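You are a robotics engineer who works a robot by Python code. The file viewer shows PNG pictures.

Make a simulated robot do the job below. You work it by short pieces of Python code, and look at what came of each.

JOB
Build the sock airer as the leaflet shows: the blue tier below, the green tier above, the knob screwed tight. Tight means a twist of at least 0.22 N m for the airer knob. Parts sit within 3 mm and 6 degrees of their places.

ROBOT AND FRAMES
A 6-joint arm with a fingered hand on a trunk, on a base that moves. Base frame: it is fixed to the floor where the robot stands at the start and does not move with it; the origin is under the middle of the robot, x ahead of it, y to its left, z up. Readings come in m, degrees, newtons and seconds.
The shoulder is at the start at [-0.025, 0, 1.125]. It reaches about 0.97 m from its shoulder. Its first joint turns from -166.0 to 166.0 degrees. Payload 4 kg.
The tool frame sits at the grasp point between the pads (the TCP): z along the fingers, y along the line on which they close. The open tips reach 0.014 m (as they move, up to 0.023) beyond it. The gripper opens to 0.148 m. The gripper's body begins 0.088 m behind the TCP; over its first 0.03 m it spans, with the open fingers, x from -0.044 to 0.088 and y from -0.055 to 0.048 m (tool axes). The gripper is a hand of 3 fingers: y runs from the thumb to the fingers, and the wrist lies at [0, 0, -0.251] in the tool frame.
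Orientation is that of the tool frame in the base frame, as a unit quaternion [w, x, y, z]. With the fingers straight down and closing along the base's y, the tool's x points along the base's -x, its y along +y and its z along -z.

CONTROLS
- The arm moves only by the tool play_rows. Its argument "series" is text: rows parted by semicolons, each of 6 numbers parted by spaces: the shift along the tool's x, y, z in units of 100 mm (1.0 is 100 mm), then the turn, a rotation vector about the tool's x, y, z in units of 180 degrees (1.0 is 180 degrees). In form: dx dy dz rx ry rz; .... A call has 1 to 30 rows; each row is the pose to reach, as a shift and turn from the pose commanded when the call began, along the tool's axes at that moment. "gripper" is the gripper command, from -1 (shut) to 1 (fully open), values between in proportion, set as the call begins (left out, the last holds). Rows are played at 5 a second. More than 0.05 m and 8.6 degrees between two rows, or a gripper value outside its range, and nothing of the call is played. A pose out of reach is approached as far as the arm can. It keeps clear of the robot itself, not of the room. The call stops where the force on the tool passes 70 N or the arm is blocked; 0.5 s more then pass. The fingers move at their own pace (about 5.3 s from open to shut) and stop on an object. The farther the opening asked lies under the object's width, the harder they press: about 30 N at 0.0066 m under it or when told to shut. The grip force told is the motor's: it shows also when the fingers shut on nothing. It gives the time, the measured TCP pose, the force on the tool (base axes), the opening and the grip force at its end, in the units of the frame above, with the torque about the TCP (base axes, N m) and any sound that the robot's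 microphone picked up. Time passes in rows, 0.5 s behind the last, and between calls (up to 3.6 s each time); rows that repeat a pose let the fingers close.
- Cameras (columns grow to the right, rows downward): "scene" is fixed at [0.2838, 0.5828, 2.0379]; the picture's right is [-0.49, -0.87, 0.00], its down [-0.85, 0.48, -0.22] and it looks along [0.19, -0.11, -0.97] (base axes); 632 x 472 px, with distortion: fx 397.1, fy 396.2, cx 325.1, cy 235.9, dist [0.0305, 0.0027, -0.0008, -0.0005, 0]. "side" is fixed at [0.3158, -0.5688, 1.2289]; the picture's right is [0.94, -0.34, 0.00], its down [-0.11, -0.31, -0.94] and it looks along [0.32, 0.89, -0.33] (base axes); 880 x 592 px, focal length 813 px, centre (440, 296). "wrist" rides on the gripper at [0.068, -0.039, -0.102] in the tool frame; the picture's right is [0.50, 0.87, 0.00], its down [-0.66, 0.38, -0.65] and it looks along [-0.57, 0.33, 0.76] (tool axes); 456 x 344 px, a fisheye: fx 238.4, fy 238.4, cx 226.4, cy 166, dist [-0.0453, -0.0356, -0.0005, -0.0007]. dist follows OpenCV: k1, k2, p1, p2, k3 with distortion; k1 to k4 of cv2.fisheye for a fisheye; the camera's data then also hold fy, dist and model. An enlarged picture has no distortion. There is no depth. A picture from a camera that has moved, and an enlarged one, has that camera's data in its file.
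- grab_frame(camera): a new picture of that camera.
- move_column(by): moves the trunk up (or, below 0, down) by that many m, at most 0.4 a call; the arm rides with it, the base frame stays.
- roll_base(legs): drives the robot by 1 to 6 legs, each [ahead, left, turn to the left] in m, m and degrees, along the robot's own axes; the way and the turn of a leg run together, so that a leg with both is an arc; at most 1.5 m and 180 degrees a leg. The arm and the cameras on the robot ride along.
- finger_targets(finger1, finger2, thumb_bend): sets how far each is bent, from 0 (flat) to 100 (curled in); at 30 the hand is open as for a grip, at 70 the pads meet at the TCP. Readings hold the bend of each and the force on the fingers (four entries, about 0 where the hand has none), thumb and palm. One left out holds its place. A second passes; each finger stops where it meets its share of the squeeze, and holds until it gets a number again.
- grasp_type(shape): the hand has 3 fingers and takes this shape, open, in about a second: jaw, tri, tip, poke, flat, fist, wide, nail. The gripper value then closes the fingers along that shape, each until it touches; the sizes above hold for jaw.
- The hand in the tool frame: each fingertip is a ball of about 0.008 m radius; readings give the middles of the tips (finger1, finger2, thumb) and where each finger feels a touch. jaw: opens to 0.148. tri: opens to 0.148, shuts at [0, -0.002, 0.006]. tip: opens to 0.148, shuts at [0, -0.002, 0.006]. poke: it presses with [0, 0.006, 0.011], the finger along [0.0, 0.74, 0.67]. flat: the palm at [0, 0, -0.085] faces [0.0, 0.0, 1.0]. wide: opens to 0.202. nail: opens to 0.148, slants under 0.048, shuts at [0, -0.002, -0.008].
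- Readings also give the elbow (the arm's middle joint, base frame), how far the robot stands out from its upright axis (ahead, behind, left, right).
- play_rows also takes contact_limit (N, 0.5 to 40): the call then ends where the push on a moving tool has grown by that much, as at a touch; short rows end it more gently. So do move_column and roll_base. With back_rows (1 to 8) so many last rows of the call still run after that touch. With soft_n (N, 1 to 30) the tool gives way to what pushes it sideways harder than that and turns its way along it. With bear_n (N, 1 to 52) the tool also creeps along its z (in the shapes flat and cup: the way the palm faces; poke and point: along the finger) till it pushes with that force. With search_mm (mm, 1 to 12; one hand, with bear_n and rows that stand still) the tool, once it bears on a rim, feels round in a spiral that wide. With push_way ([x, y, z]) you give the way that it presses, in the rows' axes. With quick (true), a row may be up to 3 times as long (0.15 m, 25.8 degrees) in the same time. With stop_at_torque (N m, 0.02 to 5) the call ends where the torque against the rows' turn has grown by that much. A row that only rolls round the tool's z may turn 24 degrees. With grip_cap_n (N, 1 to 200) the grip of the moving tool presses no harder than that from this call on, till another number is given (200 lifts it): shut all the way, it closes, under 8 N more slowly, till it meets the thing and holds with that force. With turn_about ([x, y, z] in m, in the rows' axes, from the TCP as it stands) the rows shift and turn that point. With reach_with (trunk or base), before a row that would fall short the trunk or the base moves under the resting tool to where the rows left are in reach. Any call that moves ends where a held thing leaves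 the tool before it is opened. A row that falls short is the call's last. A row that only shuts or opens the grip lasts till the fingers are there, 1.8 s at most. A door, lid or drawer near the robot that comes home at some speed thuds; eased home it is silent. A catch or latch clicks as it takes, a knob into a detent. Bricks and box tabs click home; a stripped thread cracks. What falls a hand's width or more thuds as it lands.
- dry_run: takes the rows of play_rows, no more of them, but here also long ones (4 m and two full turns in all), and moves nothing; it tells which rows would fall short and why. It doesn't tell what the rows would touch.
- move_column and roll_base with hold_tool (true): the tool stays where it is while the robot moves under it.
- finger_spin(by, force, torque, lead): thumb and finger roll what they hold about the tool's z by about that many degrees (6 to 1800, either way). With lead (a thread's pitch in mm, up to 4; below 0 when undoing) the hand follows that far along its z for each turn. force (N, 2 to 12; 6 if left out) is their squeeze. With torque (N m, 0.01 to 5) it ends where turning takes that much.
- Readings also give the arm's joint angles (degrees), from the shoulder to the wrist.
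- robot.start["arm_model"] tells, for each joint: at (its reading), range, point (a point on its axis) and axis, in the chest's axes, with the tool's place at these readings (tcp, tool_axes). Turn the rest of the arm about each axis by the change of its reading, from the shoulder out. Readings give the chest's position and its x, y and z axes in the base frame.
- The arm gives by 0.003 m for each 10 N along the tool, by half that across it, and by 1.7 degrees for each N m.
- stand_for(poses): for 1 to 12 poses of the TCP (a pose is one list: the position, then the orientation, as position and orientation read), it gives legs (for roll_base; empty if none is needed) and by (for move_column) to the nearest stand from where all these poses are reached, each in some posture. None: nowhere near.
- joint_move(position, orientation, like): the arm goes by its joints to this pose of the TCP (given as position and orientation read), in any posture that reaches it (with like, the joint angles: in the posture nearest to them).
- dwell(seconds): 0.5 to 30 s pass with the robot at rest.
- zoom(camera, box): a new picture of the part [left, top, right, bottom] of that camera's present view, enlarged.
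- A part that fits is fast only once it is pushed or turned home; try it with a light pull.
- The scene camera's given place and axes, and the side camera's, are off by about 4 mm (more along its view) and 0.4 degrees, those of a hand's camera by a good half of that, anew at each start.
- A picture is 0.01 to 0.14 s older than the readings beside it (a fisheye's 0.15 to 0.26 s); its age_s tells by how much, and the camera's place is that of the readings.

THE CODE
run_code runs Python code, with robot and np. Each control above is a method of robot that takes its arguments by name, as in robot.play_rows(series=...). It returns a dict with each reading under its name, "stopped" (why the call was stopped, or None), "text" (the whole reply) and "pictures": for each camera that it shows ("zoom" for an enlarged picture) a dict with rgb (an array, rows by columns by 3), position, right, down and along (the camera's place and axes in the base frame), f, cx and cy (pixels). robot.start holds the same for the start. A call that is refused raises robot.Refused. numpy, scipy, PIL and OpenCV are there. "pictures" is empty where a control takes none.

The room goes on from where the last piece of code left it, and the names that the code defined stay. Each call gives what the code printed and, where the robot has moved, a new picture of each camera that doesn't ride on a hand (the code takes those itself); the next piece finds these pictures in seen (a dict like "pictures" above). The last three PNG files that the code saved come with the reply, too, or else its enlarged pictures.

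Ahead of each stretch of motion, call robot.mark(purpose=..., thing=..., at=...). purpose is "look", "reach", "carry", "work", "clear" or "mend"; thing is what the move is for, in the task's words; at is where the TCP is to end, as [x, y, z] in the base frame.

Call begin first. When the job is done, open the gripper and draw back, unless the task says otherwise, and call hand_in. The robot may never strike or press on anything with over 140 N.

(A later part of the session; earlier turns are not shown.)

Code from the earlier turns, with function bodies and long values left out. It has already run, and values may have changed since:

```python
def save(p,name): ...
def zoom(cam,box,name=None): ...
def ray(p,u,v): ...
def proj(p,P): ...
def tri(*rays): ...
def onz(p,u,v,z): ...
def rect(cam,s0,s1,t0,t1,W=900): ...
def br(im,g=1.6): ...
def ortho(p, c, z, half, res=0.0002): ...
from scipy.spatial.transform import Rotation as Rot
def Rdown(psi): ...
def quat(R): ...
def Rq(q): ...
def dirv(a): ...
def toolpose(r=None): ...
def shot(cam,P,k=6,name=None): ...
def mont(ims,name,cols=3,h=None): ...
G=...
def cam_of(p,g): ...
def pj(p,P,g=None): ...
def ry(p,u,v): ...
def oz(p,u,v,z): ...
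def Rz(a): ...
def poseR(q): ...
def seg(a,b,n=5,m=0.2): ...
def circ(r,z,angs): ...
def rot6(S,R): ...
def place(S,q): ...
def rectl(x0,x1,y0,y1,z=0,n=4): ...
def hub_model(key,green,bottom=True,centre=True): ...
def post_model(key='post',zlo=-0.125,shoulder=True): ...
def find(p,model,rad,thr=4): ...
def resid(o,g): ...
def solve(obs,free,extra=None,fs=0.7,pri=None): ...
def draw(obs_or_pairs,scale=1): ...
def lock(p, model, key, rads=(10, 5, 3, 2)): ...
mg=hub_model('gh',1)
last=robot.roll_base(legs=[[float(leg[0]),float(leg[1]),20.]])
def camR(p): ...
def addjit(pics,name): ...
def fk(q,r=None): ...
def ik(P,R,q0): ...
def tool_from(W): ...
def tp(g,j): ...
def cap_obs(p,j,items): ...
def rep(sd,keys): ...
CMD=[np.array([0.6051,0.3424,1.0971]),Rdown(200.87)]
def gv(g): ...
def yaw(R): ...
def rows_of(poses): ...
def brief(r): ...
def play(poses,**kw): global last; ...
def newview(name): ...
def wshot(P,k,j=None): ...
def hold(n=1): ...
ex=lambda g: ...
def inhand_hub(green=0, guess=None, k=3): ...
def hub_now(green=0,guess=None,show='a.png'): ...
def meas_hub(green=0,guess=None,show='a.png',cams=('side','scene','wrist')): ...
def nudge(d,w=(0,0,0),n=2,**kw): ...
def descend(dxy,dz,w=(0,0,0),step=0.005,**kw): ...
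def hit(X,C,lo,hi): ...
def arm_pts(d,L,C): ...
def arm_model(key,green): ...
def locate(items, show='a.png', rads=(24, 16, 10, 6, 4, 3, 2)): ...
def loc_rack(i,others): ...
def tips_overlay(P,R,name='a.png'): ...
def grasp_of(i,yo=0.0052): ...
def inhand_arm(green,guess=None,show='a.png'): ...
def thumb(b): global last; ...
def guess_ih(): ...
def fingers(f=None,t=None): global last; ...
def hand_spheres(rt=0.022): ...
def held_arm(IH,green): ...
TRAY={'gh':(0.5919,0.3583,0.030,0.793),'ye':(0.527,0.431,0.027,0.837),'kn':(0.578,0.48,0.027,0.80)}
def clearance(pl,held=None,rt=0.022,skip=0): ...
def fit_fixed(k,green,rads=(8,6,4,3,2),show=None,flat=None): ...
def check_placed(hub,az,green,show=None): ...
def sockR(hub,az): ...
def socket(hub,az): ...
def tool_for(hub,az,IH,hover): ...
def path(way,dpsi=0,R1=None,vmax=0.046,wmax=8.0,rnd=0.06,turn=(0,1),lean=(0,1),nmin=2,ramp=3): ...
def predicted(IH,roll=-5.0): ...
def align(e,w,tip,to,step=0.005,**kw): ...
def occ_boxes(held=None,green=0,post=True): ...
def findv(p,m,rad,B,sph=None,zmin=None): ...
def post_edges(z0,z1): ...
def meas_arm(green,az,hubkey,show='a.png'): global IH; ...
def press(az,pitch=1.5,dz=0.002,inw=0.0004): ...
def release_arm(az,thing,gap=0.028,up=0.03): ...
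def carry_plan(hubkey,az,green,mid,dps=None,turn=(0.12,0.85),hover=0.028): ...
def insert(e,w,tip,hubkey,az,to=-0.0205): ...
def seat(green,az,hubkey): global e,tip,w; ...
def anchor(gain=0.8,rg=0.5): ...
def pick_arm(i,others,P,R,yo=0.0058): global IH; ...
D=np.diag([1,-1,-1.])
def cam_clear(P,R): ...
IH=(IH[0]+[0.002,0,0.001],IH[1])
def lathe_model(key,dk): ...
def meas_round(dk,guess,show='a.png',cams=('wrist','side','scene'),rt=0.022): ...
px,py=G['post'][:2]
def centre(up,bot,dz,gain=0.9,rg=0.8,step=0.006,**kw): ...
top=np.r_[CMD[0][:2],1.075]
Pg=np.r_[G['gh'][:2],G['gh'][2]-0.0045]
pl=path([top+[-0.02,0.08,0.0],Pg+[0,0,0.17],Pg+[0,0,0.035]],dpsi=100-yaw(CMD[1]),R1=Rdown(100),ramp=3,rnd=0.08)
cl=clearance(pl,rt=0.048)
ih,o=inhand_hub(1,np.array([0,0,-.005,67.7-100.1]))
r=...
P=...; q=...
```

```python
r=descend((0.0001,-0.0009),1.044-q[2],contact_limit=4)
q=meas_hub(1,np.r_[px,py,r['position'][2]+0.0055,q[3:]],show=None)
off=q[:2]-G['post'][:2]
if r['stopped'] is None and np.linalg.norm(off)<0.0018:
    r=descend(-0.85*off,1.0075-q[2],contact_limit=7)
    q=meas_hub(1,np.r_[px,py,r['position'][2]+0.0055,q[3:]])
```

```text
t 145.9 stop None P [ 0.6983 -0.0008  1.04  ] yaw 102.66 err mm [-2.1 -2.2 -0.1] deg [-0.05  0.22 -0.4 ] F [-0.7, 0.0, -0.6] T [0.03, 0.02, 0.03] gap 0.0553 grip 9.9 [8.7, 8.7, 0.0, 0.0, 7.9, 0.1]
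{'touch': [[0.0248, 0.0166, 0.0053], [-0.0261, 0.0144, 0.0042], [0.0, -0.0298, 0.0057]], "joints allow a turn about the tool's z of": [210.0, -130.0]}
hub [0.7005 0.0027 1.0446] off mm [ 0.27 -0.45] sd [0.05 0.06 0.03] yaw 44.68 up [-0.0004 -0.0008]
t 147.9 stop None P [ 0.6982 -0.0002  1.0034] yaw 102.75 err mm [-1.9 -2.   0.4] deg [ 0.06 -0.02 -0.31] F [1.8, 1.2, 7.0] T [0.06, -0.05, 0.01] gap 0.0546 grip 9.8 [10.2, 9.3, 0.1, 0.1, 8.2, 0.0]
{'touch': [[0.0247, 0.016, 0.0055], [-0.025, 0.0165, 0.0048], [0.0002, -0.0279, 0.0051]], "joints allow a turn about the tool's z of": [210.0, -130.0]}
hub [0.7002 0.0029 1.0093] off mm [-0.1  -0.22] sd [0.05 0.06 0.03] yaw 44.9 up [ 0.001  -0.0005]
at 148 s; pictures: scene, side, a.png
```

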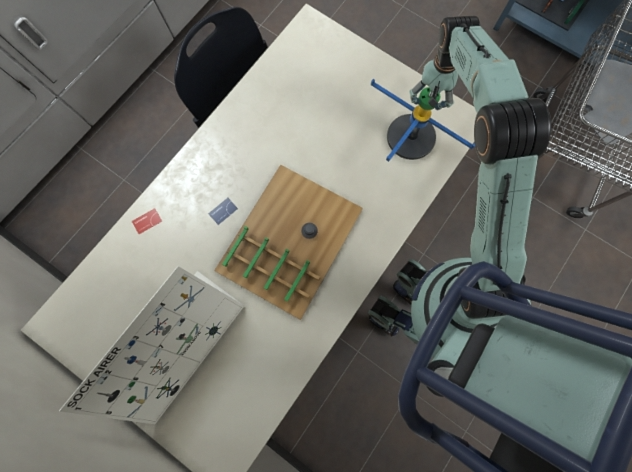

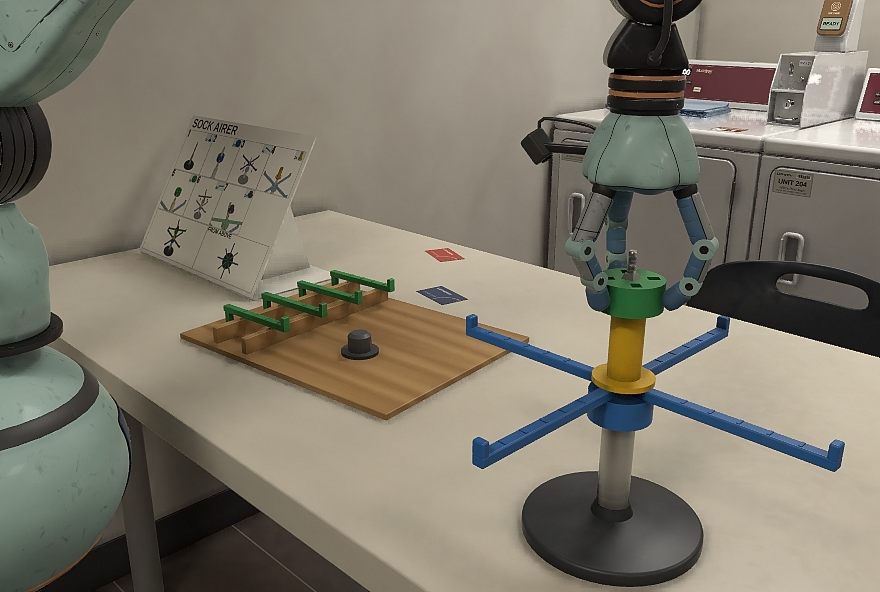

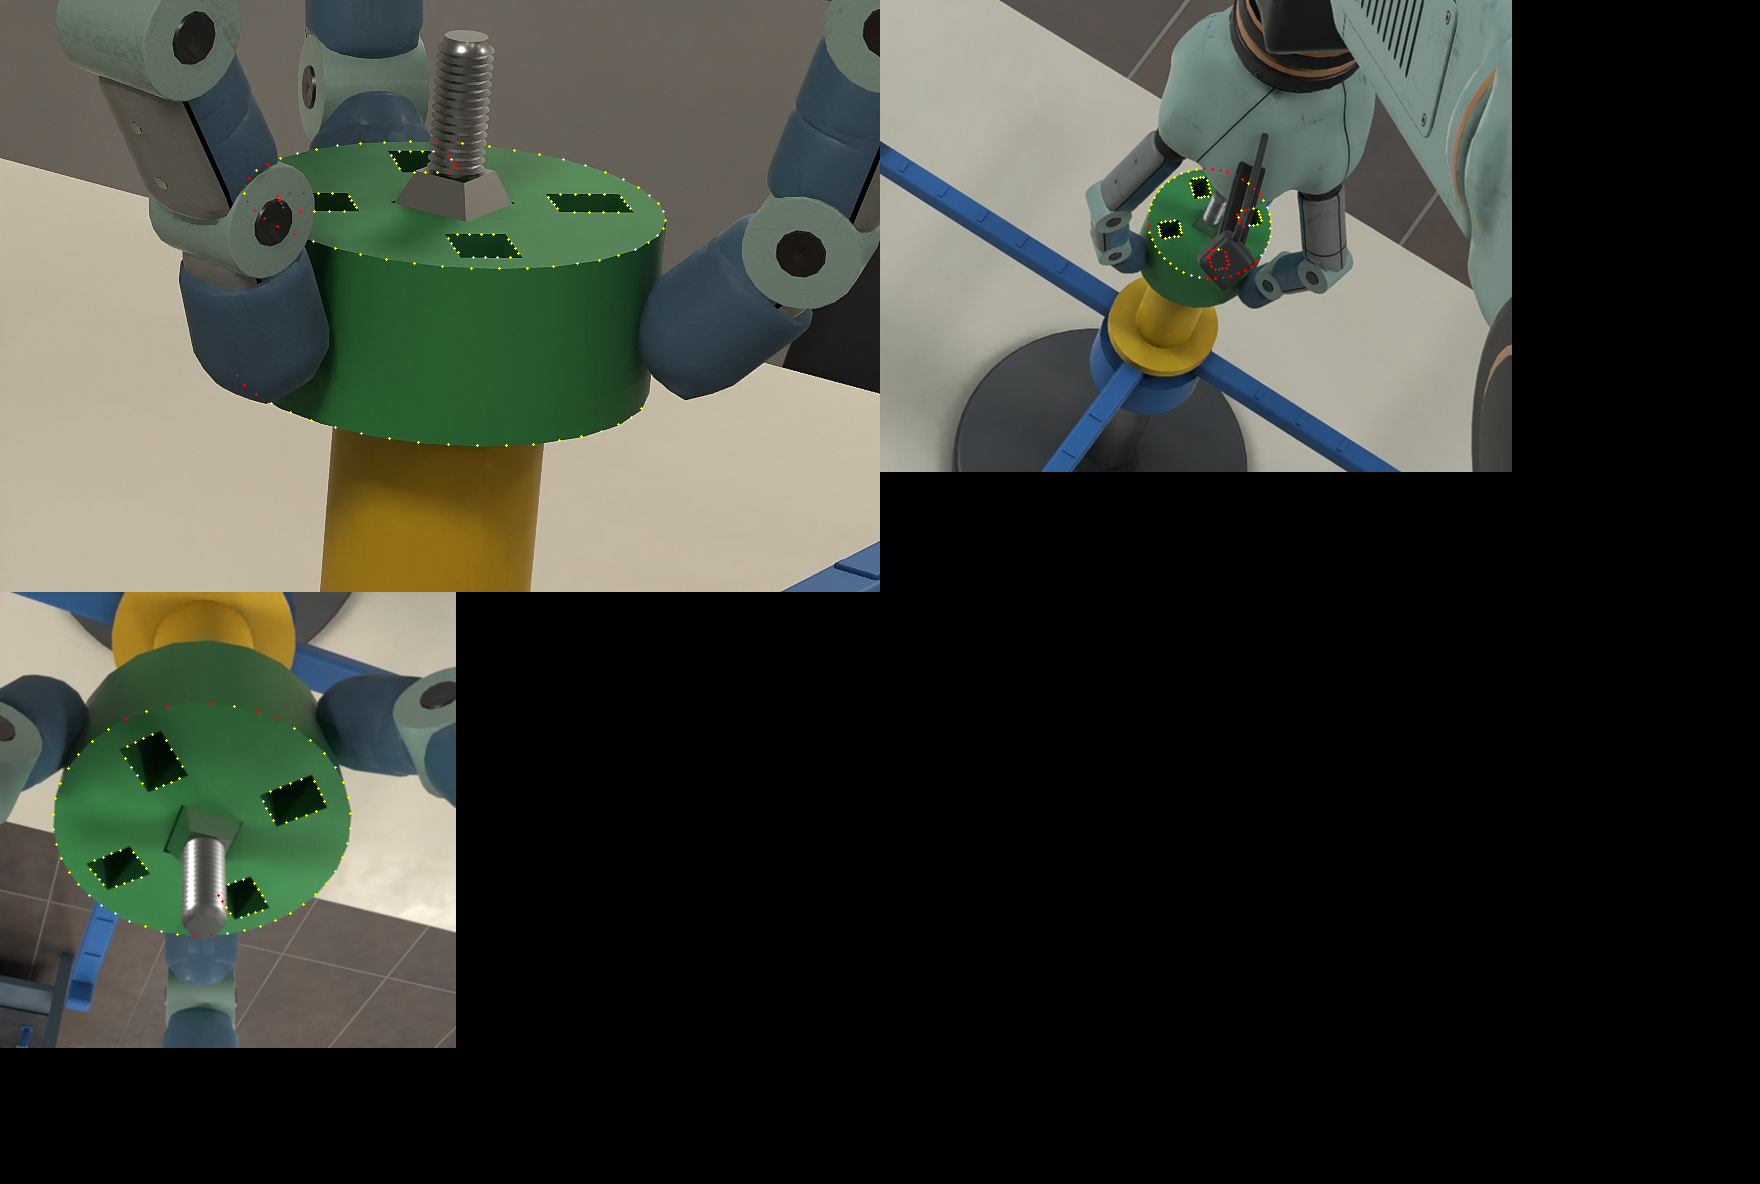

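```python
top=np.r_[CMD[0][:2],1.065]
robot.mark(purpose='clear',thing='green hub',at=[float(v) for v in top])
play(hold(2)+path([top],vmax=0.025,ramp=2),gripper=gv(0.072))
G['HG']=meas_hub(1,q,show=None);HG=G['HG'].copy();azG=np.degrees(G['post'][3])+45
TRAY['stack']=(px,py,0.030,1.0095)
for i in(1,3,5,7):
    old=G['a%d'%i].copy();med=fit_fixed('a%d'%i,1,flat=0.8002);print(i,np.round((G['a%d'%i]-old)*1e3,1),med)
MIR=True
def V(): return Rz(np.radians(-60)) if MIR else np.eye(3)
def sgn(): return -1 if MIR else 1
def grasp_of(i,yo=0.0052):
    q=G['a%d'%i];a=np.degrees(q[3])
    return q[:3]-0.0725*dirv(a)+sgn()*yo*dirv(a-90)+[0,0,0.0033],a-60*MIR
def guess_ih():
    f=np.array(last['fingertips'])@V();o=[1,2,0] if MIR else [0,1,2]
    y=((f[o[0],1]+f[o[1],1])/2-0.0007*sgn()+f[o[2],1])/2
    return V()@np.array([0.073,y,0.0033]),V()@D
def fingers(f=None,t=None):
    global last
    last=robot.finger_targets(**(dict(finger1=t,finger2=f,thumb_bend=f) if MIR else dict(finger1=f,finger2=f,thumb_bend=t)));brief(last);print(last['fingertips'],last['bend']);return last
def inhand_arm(green,guess,show='a.png'):
    W=robot.grab_frame(camera='wrist')['pictures']['wrist'];P,R=tool_from(W);Rv=R@V()
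    pics=[wshot(P+Rv@[0.06,-0.003*sgn(),0.012],4.5),wshot(P+Rv@[0.0,-0.003*sgn(),0.003],4),wshot(P+Rv@[0.1-G['armL'][green],-0.003*sgn(),0.0],4.5)]
    m=arm_model('ta',green);best=None
    for dp in(0,-5,-10):
        dR=V()@D@Rot.from_rotvec([0,np.radians(dp),0]).as_matrix()@D@V().T;c=np.array([0,0,.008])
        Ra=R@dR@guess[1];a=np.radians(yaw(Ra));rv=Rot.from_matrix(Rz(-a)@Ra).as_rotvec()
        G['ta']=np.r_[P+R@(dR@(guess[0]-c)+c),a,rv[:2]];keep=G['ta'].copy()
        for rad in(24,16,10,6,4,3,2):
            ob=[find(p,m,rad) for p in pics]
            sd=solve(ob,['ta'],fs=rad/4,pri={'ta':(keep,np.array([.002]*3+[.03,.06,.03])/max(1,rad/3))})
        sc_=sum(np.exp(-resid(o,G)**2/1.5).sum() for o in ob if o['ok'].any())
        if best is None or sc_>best[0]+3: best=(sc_,G['ta'].copy(),ob)
        if sc_>95: break
    sc_,q,ob=best;G['ta']=q;t=R.T@(q[:3]-P);Rr=R.T@poseR(q)
    print('arm in grip',V().T@t,'rot deg',np.round(np.degrees(Rot.from_matrix(D@V().T@Rr).as_rotvec()),2),'score',round(sc_))
    if show: mont(draw(ob),show,3)
    return t,Rr
def release_arm(az,thing,gap=0.028,up=0.03):
    P0,R0=CMD;y=(R0@V())[:,1]*sgn();y[2]=0;s=(V().T@IH[0])[1]*sgn()+0.0058
    end=P0+s*y+[0,0,up]+0.006*dirv(az)
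    robot.mark(purpose='clear',thing=thing,at=[float(v) for v in end])
    rows=[P0+.25*s*y,P0+.75*s*y,P0+s*y,P0+s*y+[0,0,0.007],P0+s*y+[0,0,0.02]+0.003*dirv(az),end]
    return play([(p,R0) for p in rows],gripper=gv(gap))
Pg,a=grasp_of(1,0.0055)
pl=path([top+[-0.005,0.01,0.025],top+[-0.06,0.14,0.01],Pg+[0,0,0.11],Pg+[0,0,0.019]],dpsi=a-yaw(CMD[1]),R1=Rdown(a),turn=(0.1,0.85),ramp=3)
cl=clearance(pl,rt=0.035);print(len(pl),cl)
assert min(v[0] for v in cl.values())>-0.012 and cl['post'][0]>0.008 and len(pl)<=30
robot.mark(purpose='reach',thing='green arm',at=[float(v) for v in Pg])
r=play(pl,gripper=gv(0.028));print(r['fingertips'])
P,R=loc_rack(1,[3]);print('bar in grip',V().T@R.T@(G['a1'][:3]-P))
```

```text
t 151.1 stop None P [ 0.699  -0.0027  1.0646] yaw 102.66 err mm [-1.1 -4.5 -0.4] deg [-0.05  0.22 -0.4 ] F [-0.5, 0.2, 0.6] T [0.0, -0.01, 0.01] gap 0.0723 grip 0.0 [0.0, 0.1, 0.1, 0.1, 0.0, 0.1]
{"joints allow a turn about the tool's z of": [210.0, -130.0]}
hub [0.7002 0.003  1.0099] off mm [-0.07 -0.15] sd [0.04 0.06 0.03] yaw 44.81 up [ 0.0015 -0.0006]
1 [ 0.   0.  -0.  -0.2] [0.36, 0.37]
3 [-0.  -0.   0.   0.1] [0.27, 0.41]
5 [ 0.  0. -0. -0.] [0.32, 0.35]
7 [-0.2 -0.1  0.   1.6] [0.36, 0.51]
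20 {'post': (0.024, 0), 'rack': (-0.011, 19), 'stack': (0.036, 0)}
t 155.4 stop None P [0.4499 0.5812 0.8214] yaw 60.67 err mm [-1.3 -2.1 -1.2] deg [-0.16  0.04 -0.03] F [0.3, 0.0, -0.4] T [-0.02, 0.01, 0.01] gap 0.0277 grip 0.1 [0.0, 0.0, 0.0, 0.0, 0.1, 0.0]
{"joints allow a turn about the tool's z of": [80.0, -260.0]}
[[0.0192, 0.0105, 0.0056], [-0.0198, 0.0117, 0.006], [-0.0007, -0.0227, 0.0059]]
tool [0.4494 0.5823 0.8238] yaw 60.81 z [ 0.0004 -0.0015] jt [-0.0014 -0.0006  0.0003  0.0012 -0.0005  0.0023] med [np.float64(0.31), np.float64(0.17), np.float64(0.41)] vs CMD [-1.8 -1.   1.2]
bar in grip [0.0725 0.0077 0.0234]
at 155 s; pictures: scene, side, a.png
```

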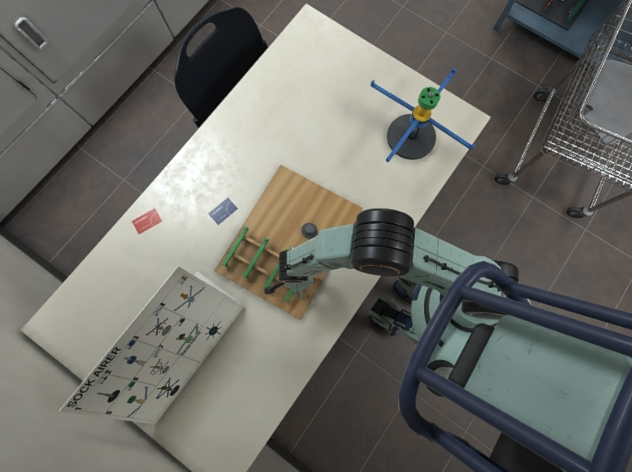

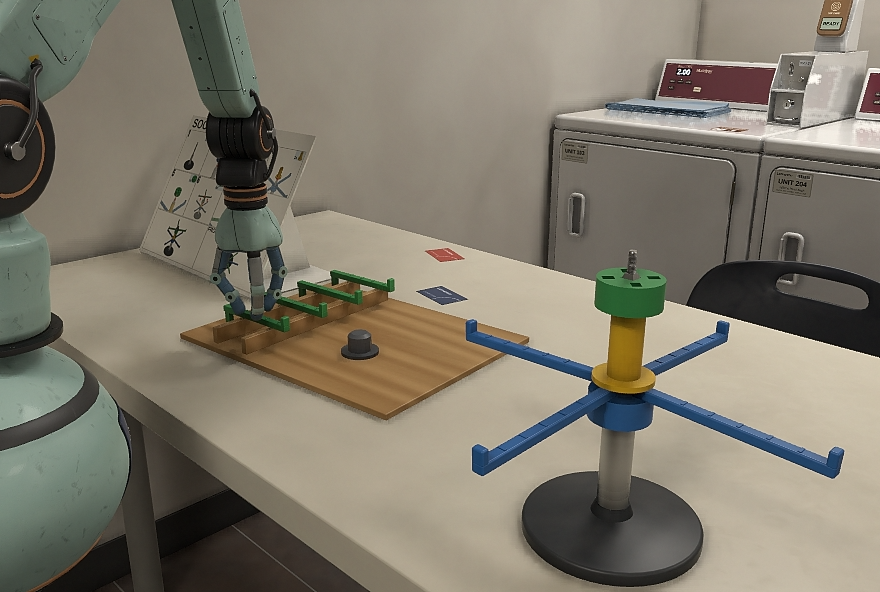

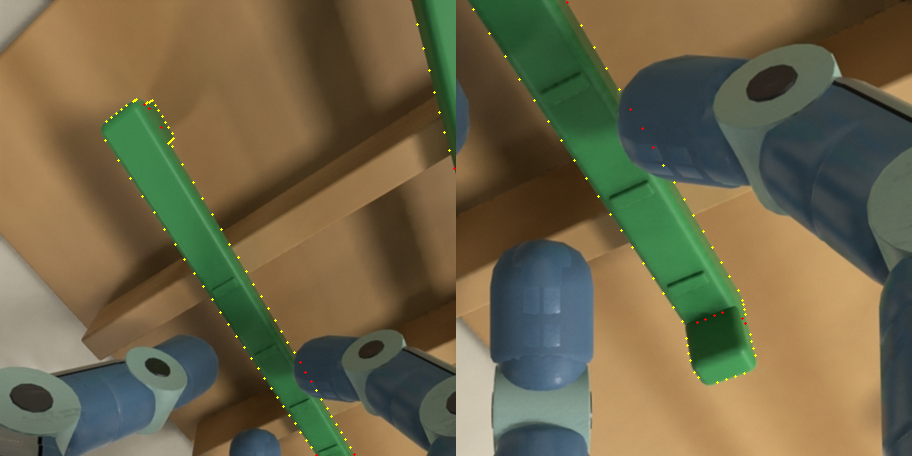

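```python
def carry_plan(hubkey,az,green,mid,dps=None,turn=(0.12,0.85),hover=0.029):
    Pt,Rt=tool_for(G[hubkey],az,IH,hover);out=dirv(az)
    way=[CMD[0]+[0,0,0.14]]+mid(Pt,out)+[Pt+0.001*out]
    if dps is None: dps=(yaw(Rt)-yaw(CMD[1])+180)%360-180
    pl=path(way,dpsi=dps,R1=Rt,turn=turn,lean=(0.3,1),wmax=8.5,ramp=3.5)
    cl=clearance(pl,held_arm(IH,green),skip=4);print(len(pl),'dpsi',round(dps),cl)
    print(robot.dry_run(series=rows_of(pl))['text'][:300])
    return pl,Pt,cl
ok=pick_arm(1,[3],P,R,0.0055)
az=azG
if ok: pl,Pt,cl=carry_plan('HG',az,1,lambda Pt,o:[Pt+0.12*dirv(110)+[0,0,0.025],Pt+0.006*o+[0,0,0.02]])
shot('side',CMD[0],8,'b.png')
```

```text
t 156.6 stop None P [0.4525 0.5806 0.8038] yaw 60.67 err mm [-0.5 -3.3  1. ] deg [ 0.    0.   -0.03] F [0.5, -0.1, -0.3] T [-0.01, -0.01, 0.01] gap 0.0274 grip 0.1 [0.0, 0.0, 0.0, 0.0, 0.6, 0.0]
{'touch': [None, None, [0.0055, -0.0273, 0.01]], "joints allow a turn about the tool's z of": [80.0, -260.0]}
tool [0.4529 0.5833 0.8031] yaw 60.76 z [-0.0006 -0.0005] jt [-0.0012 -0.0013  0.0006  0.0008 -0.0004 -0.0003] med [np.float64(0.29), np.float64(0.33)] vs CMD [-0.  -0.6  0.3]
bar in tool [ 0.0402 -0.0615  0.0028]
anchor [-0.  -0.6  0.3] [-0.03  0.03  0.06]
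t 157.9 stop None P [0.4525 0.5806 0.8041] yaw 60.67 err mm [-0.4 -3.   1.1] deg [ 0.01 -0.01 -0.05] F [0.6, 0.0, 0.8] T [0.01, 0.02, 0.02] gap 0.0148 grip 1.6 [1.8, 1.0, 0.0, 0.1, 0.5, 0.0]
{'mean force': [0.04, -0.08, 0.48], 'touch': [[0.0091, 0.0049, 0.0078], [-0.0096, 0.012, 0.0055], [0.0057, -0.014, 0.0069]]}
[[0.0144, 0.0084, 0.0075], [-0.0147, 0.0086, 0.0063], [-0.0002, -0.0184, 0.0067]] [64.0, 65.0, 65.0]
arm in grip [0.0722 0.0063 0.0027] rot deg [ 3.23  0.18 -1.13] score 120
25 dpsi 130 {'post': (0.006, 24), 'rack': (0.041, 4), 'stack': (0.007, 24)}
every row is in reach
fingertips at the last pose, as now bent (base frame): [[0.721, 0.09, 1.043], [0.749, 0.095, 1.044], [0.739, 0.067, 1.044]]
at 158 s; pictures: scene, side, a.png, b.png
```

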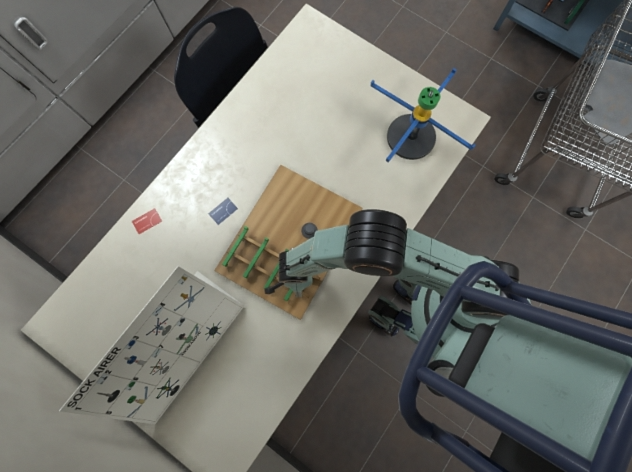

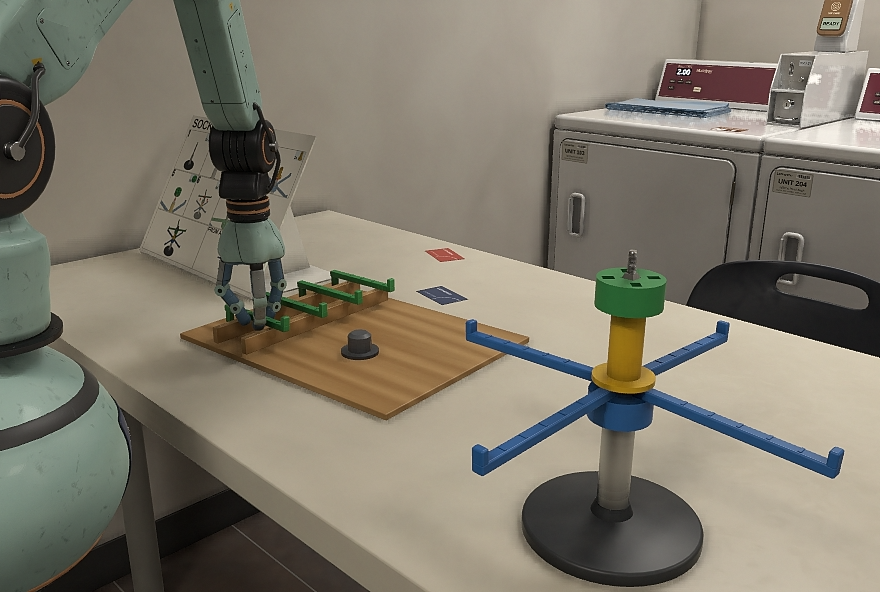

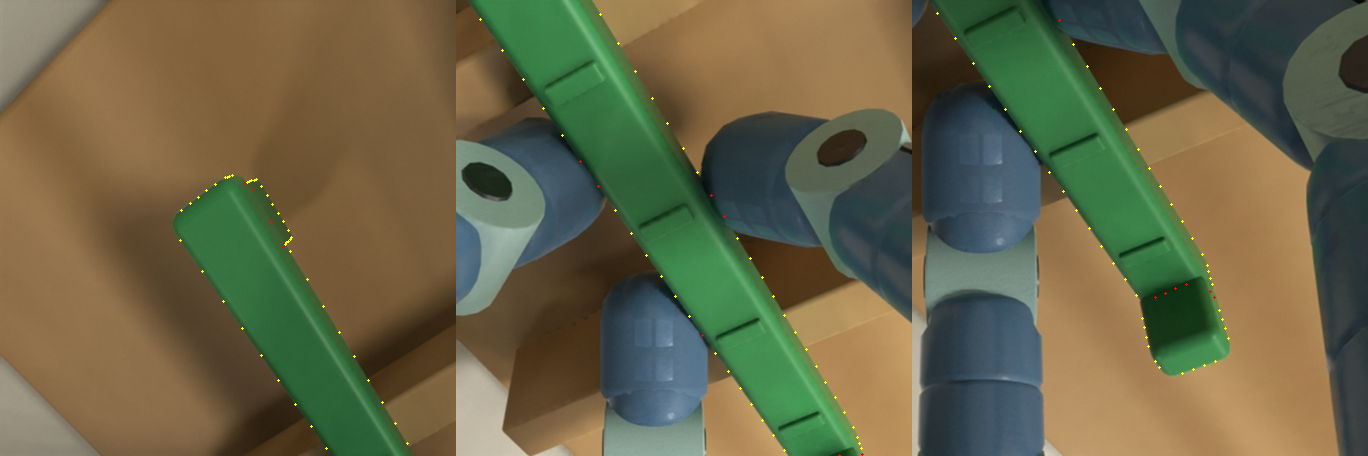

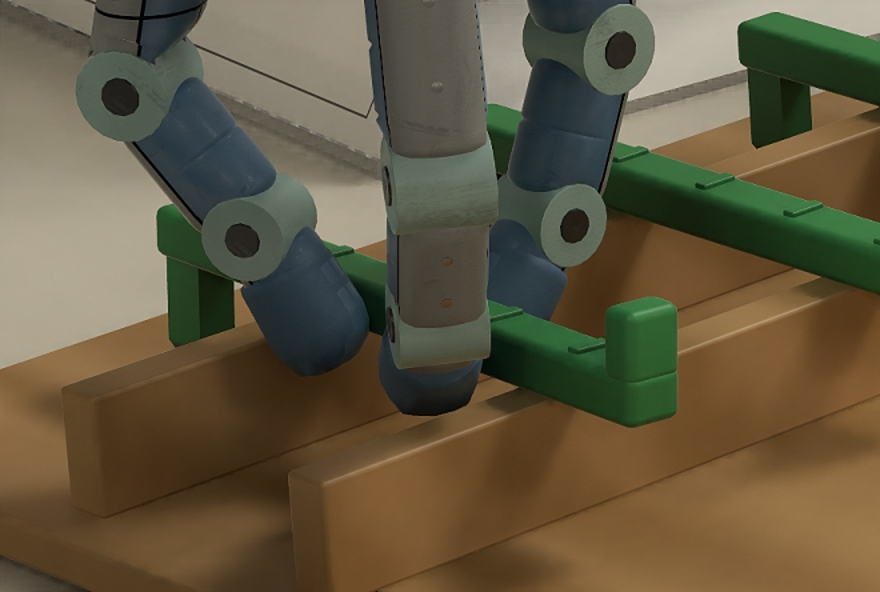

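```python
robot.mark(purpose="reach", thing="green arm", at=[float(v) for v in CMD[0]])
last=robot.finger_targets(finger1=70)
print(last['text'])
```

```text
t: 158.8
position: [0.4525, 0.5806, 0.8042]
orientation: [0.0, 0.863, 0.505, 0.0]
ft_force: [0.6, -0.6, 0.3]
mean force: [0.13, 0.16, 1.53]
wrist_torque: [0.0, -0.03, 0.0]
finger_gap: 0.0143
gripper_force: 2.3
shape: fingers
bend: [64.0, 65.0, 63.0]
finger forces: [3.1, 2.1, 0.0, 0.1, 0.7, 0.1]
fingertips: [[0.0148, 0.0079, 0.0097], [-0.0149, 0.0092, 0.0059], [0.0004, -0.0177, 0.0052]]
touch: [[0.009, 0.0047, 0.0087], [-0.0097, 0.0125, 0.0069], [0.0059, -0.0139, 0.0055]]
joint angles: [-31.0, 39.1, 0.0, 112.1, -10.4, 22.6, 90.6]
elbow: [0.3678, 0.4406, 1.3578]
trunk travel left (down, up): [-0.274, 0.043]
robot x, y, heading: [0.1929, 0.2234, 20.6]
stands out: [0.428, 0.278, 0.343, 0.26]
chest position: [0.1431, 0.2079, 1.1298]
chest axes: [[0.9263, 0.3526, -0.133], [-0.3558, 0.9346, 0.0], [0.1244, 0.0473, 0.9911]]
at 159 s; pictures: scene, side
```

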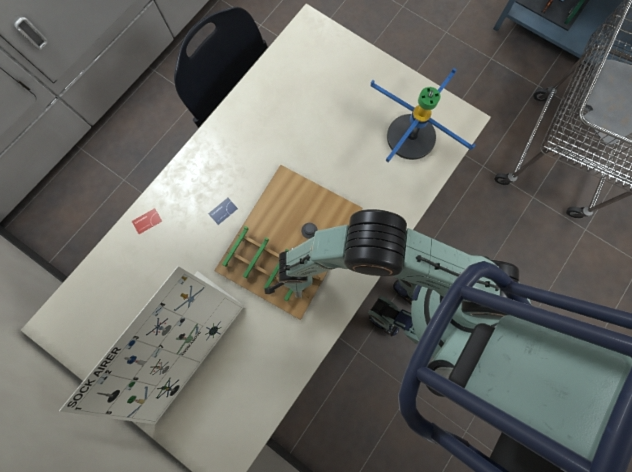

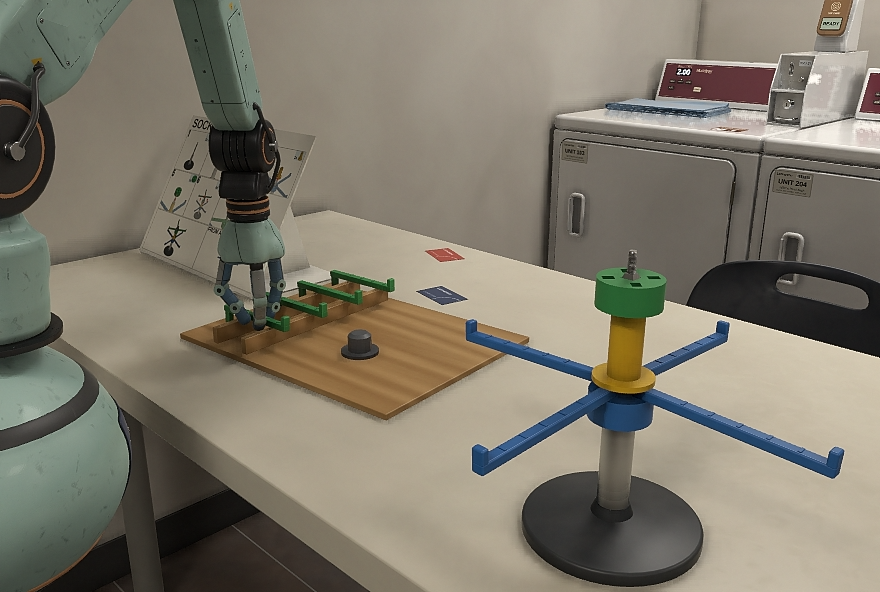

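```python
IH=inhand_arm(1,guess_ih())
```

```text
arm in grip [0.0723 0.0058 0.0027] rot deg [ 4.41  0.12 -0.65] score 118
at 159 s; pictures: a.png
```

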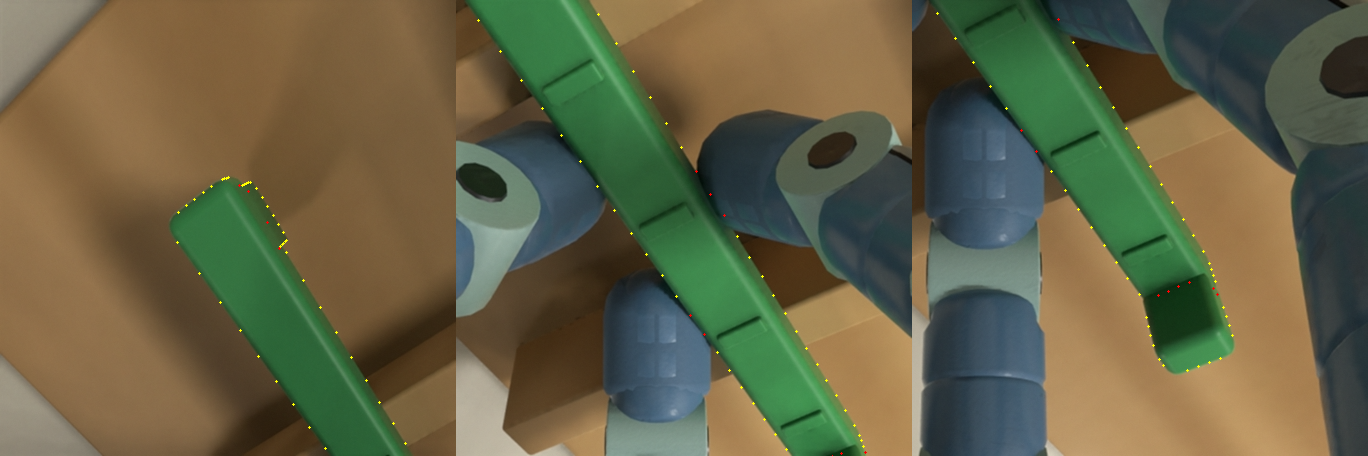

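```python
az=azG
pl,Pt,cl=carry_plan('HG',az,1,lambda Pt,o:[Pt+0.12*dirv(110)+[0,0,0.025],Pt+0.006*o+[0,0,0.02]])
print(Pt,[np.round(p,3) for p,_ in pl[:5]])
```

```text
25 dpsi 129 {'post': (0.006, 24), 'rack': (0.041, 4), 'stack': (0.007, 24)}
every row is in reach
fingertips at the last pose, as now bent (base frame): [[0.721, 0.09, 1.043], [0.749, 0.096, 1.044], [0.739, 0.067, 1.045]]
[0.7373 0.0871 1.0511] [array([0.453, 0.584, 0.808]), array([0.453, 0.584, 0.822]), array([0.453, 0.584, 0.846]), array([0.453, 0.584, 0.88 ]), array([0.455, 0.58 , 0.913])]
at 159 s; pictures: scene, side
```

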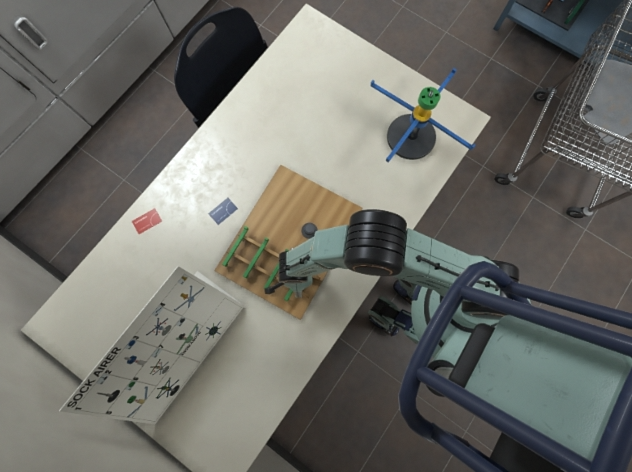

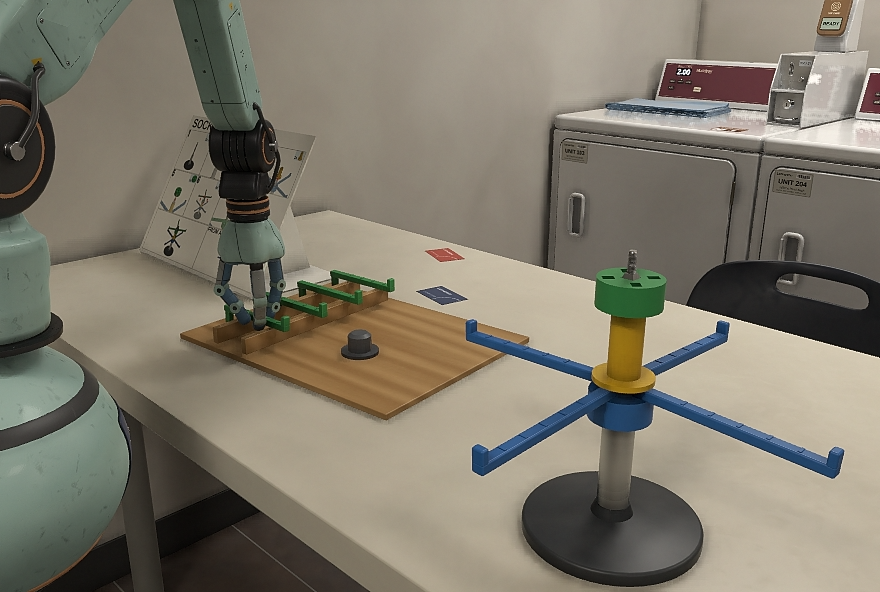

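```python
robot.mark(purpose="carry", thing="green arm", at=[float(v) for v in Pt-[0,0,0.029]])
r=play(pl);print(r['finger forces'] if 'finger forces' in r else r.get('finger_forces'))
e,w,tip=meas_arm(1,az,'HG')
```

```text
t 164.1 stop None P [0.7353 0.0829 1.0497] yaw -169.93 err mm [-2.4 -5.2 -1.4] deg [ 0.15 -0.21 -0.09] F [0.1, -0.1, -0.4] T [0.01, -0.01, -0.01] gap 0.0142 grip 2.3 [2.8, 1.6, 0.1, 0.0, 1.2, 0.0]
{'touch': [[0.0092, 0.0054, 0.0081], [-0.009, 0.0115, 0.0065], [0.0057, -0.0138, 0.0062]], "joints allow a turn about the tool's z of": [290.0, -50.0]}
[2.8, 1.6, 0.1, 0.0, 1.2, 0.0]
arm in grip [0.0725 0.0037 0.0021] rot deg [ 8.49 -0.66  1.51] score 117
peg tip - socket (in, side, up) mm [-0.    3.58  8.58] rot err deg [ 4.19 -0.88  2.36] med [(77, 0.43), (50, 0.33), (43, 0.32), (47, 0.39), (83, 0.51), (78, 0.5), (58, 0.35)] hub [0.7002 0.0029 1.0099] [69.5  0.1  0. ]
at 164 s; pictures: scene, side, a.png
```

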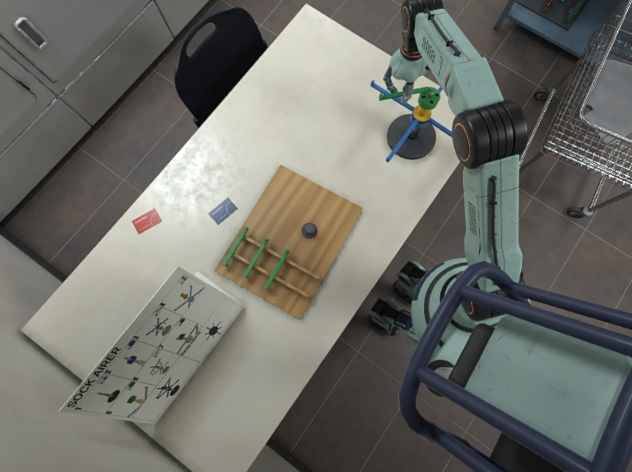

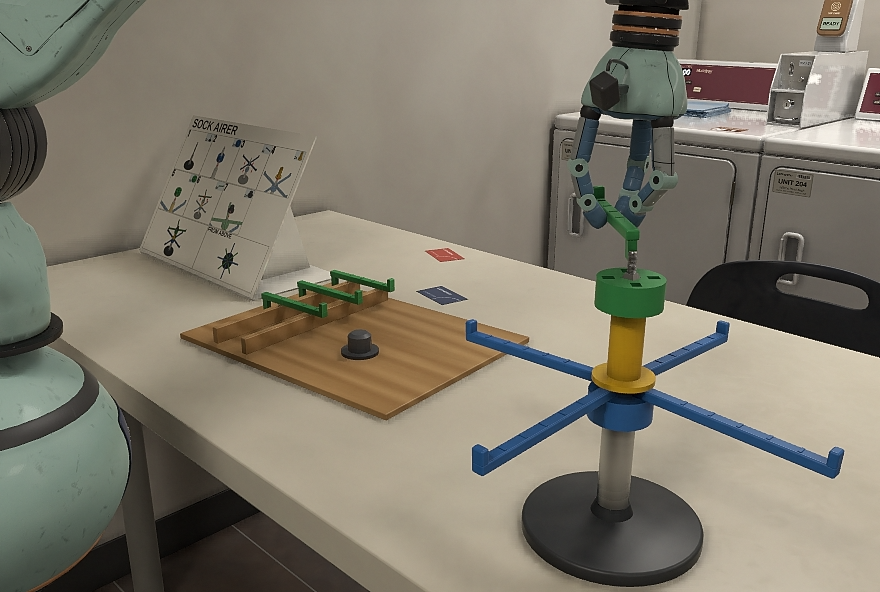

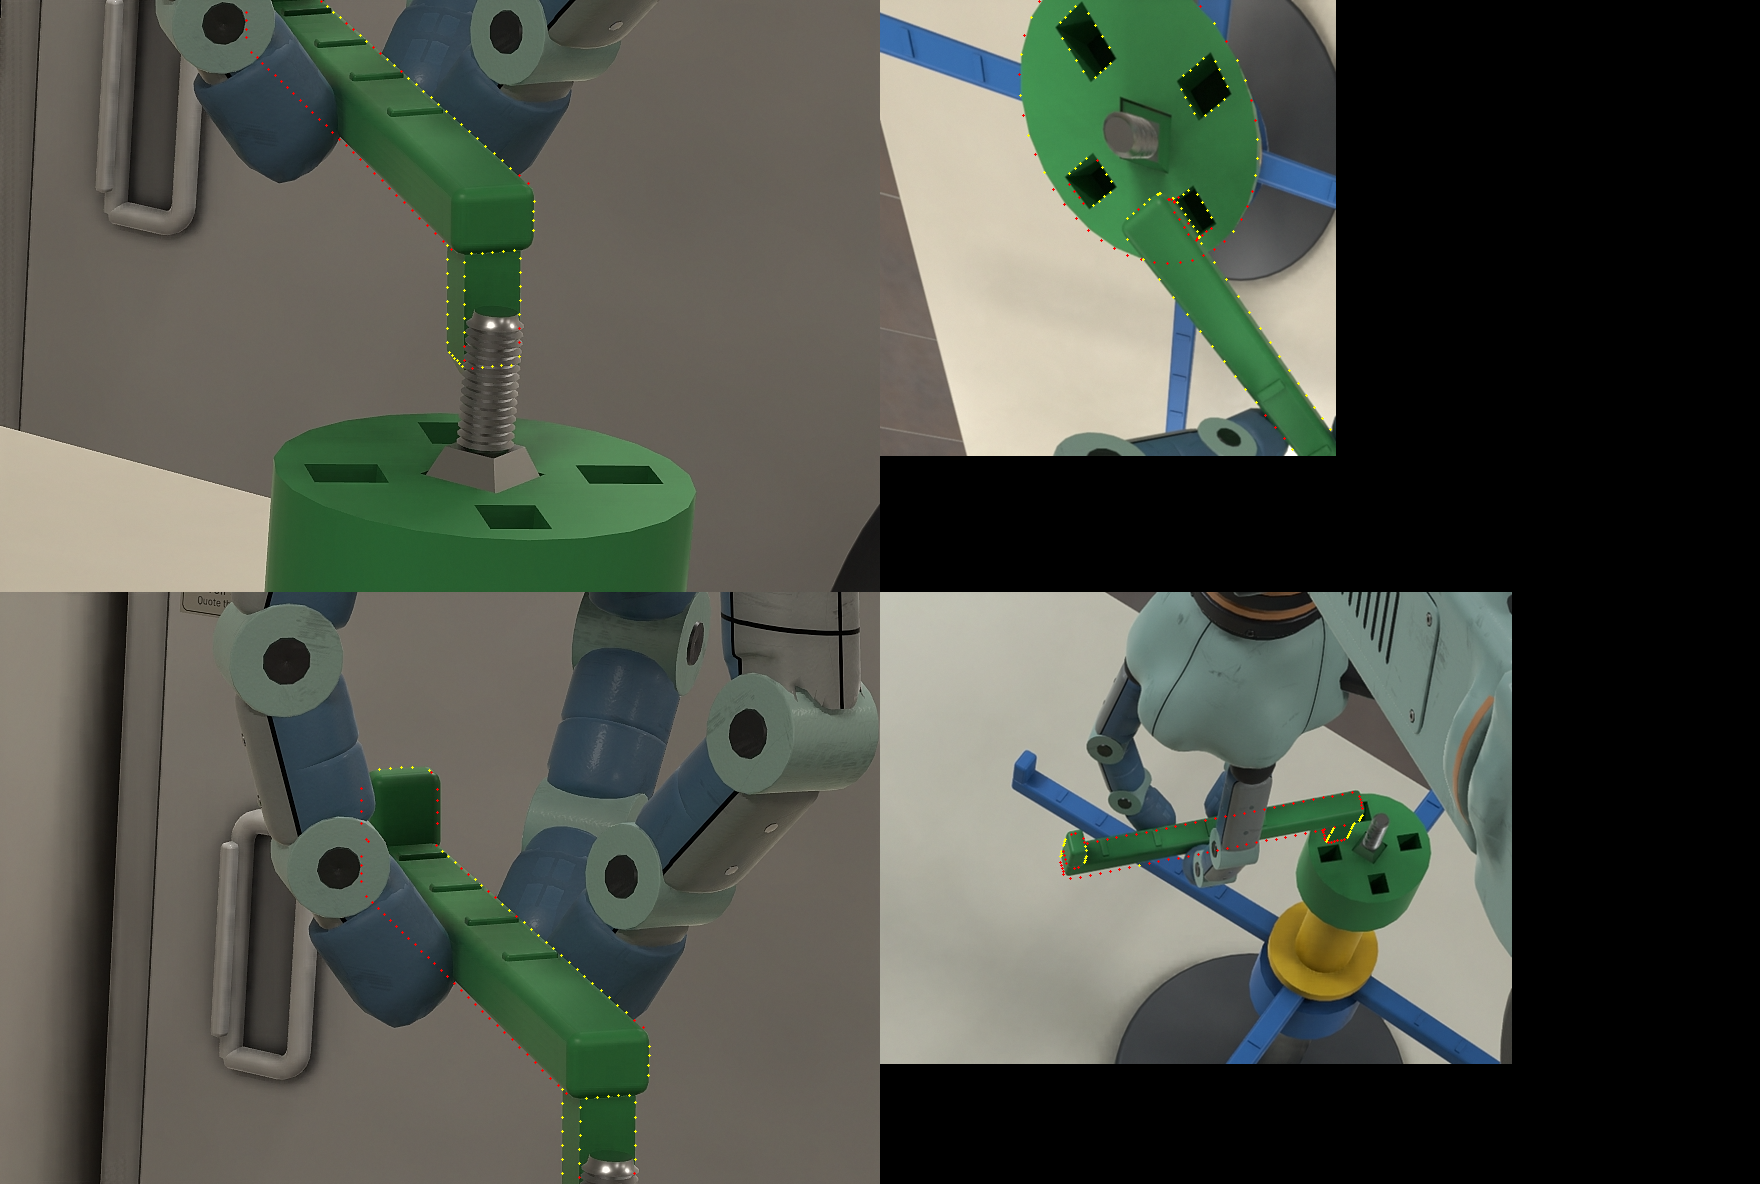

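```python
def seat(green,az,hubkey,bias=0.0003):
    global e,w,tip
    b=bias*dirv(az)
    r=align(e-b,w,tip,0.003,contact_limit=4)
    e,w,tip=meas_arm(green,az,hubkey,'a.png')
    if r['stopped'] is None and np.linalg.norm((e-b)[:2])<0.0015 and np.linalg.norm(w)<0.03:
        r=insert(e-b,w,tip,hubkey,az)
        e,w,tip=meas_arm(green,az,hubkey,'b.png')
anchor()
seat(1,az,'HG')
```

```text
anchor [-1.2  0.  -0.9] [-0.55 -0.42  0.18]
t 164.9 stop None P [0.7385 0.084  1.0454] yaw -171.88 err mm [ 0.2 -3.2 -0.3] deg [ 0.14  0.16 -0.02] F [-0.4, -1.2, -0.4] T [-0.05, 0.02, -0.01] gap 0.0142 grip 2.8 [2.9, 1.6, 0.0, 0.0, 1.3, 0.0]
{'touch': [[0.0089, 0.0047, 0.0076], [-0.0092, 0.0123, 0.0062], [0.0067, -0.0141, 0.0056]], "joints allow a turn about the tool's z of": [280.0, -50.0]}
arm in grip [0.0726 0.0037 0.0021] rot deg [ 8.51 -0.64  1.52] score 117
peg tip - socket (in, side, up) mm [-0.9  -0.25  4.13] rot err deg [-0.01 -0.33 -0.11] med [(83, 0.19), (51, 0.28), (43, 0.17), (44, 0.27), (82, 0.51), (75, 0.47), (92, 0.34)] hub [0.7002 0.003  1.0099] [69.4  0.1  0. ]
t 167.1 stop None P [0.7377 0.0838 1.0215] yaw -171.73 err mm [-0.6 -2.9  0.5] deg [0.15 0.11 0.02] F [0.0, -0.8, -0.4] T [-0.02, 0.0, -0.02] gap 0.0141 grip 3.3 [2.9, 1.7, 0.0, 0.0, 1.3, 0.1]
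{'touch': [[0.0088, 0.0057, 0.0081], [-0.0092, 0.012, 0.0074], [0.006, -0.0139, 0.0054]], "joints allow a turn about the tool's z of": [280.0, -50.0]}
arm in grip [0.0726 0.0039 0.0011] rot deg [ 8.66 -1.59  1.43] score 113
peg tip - socket (in, side, up) mm [ -0.2    0.73 -20.17] rot err deg [0.18 0.03 0.06] med [(85, 0.3), (32, 0.18), (45, 0.19), (46, 0.26), (37, 0.68), (49, 0.57), (70, 0.46)] hub [0.7005 0.0036 1.01  ] [69.5  0.1  0.3]
at 167 s; pictures: scene, side, a.png, b.png
```

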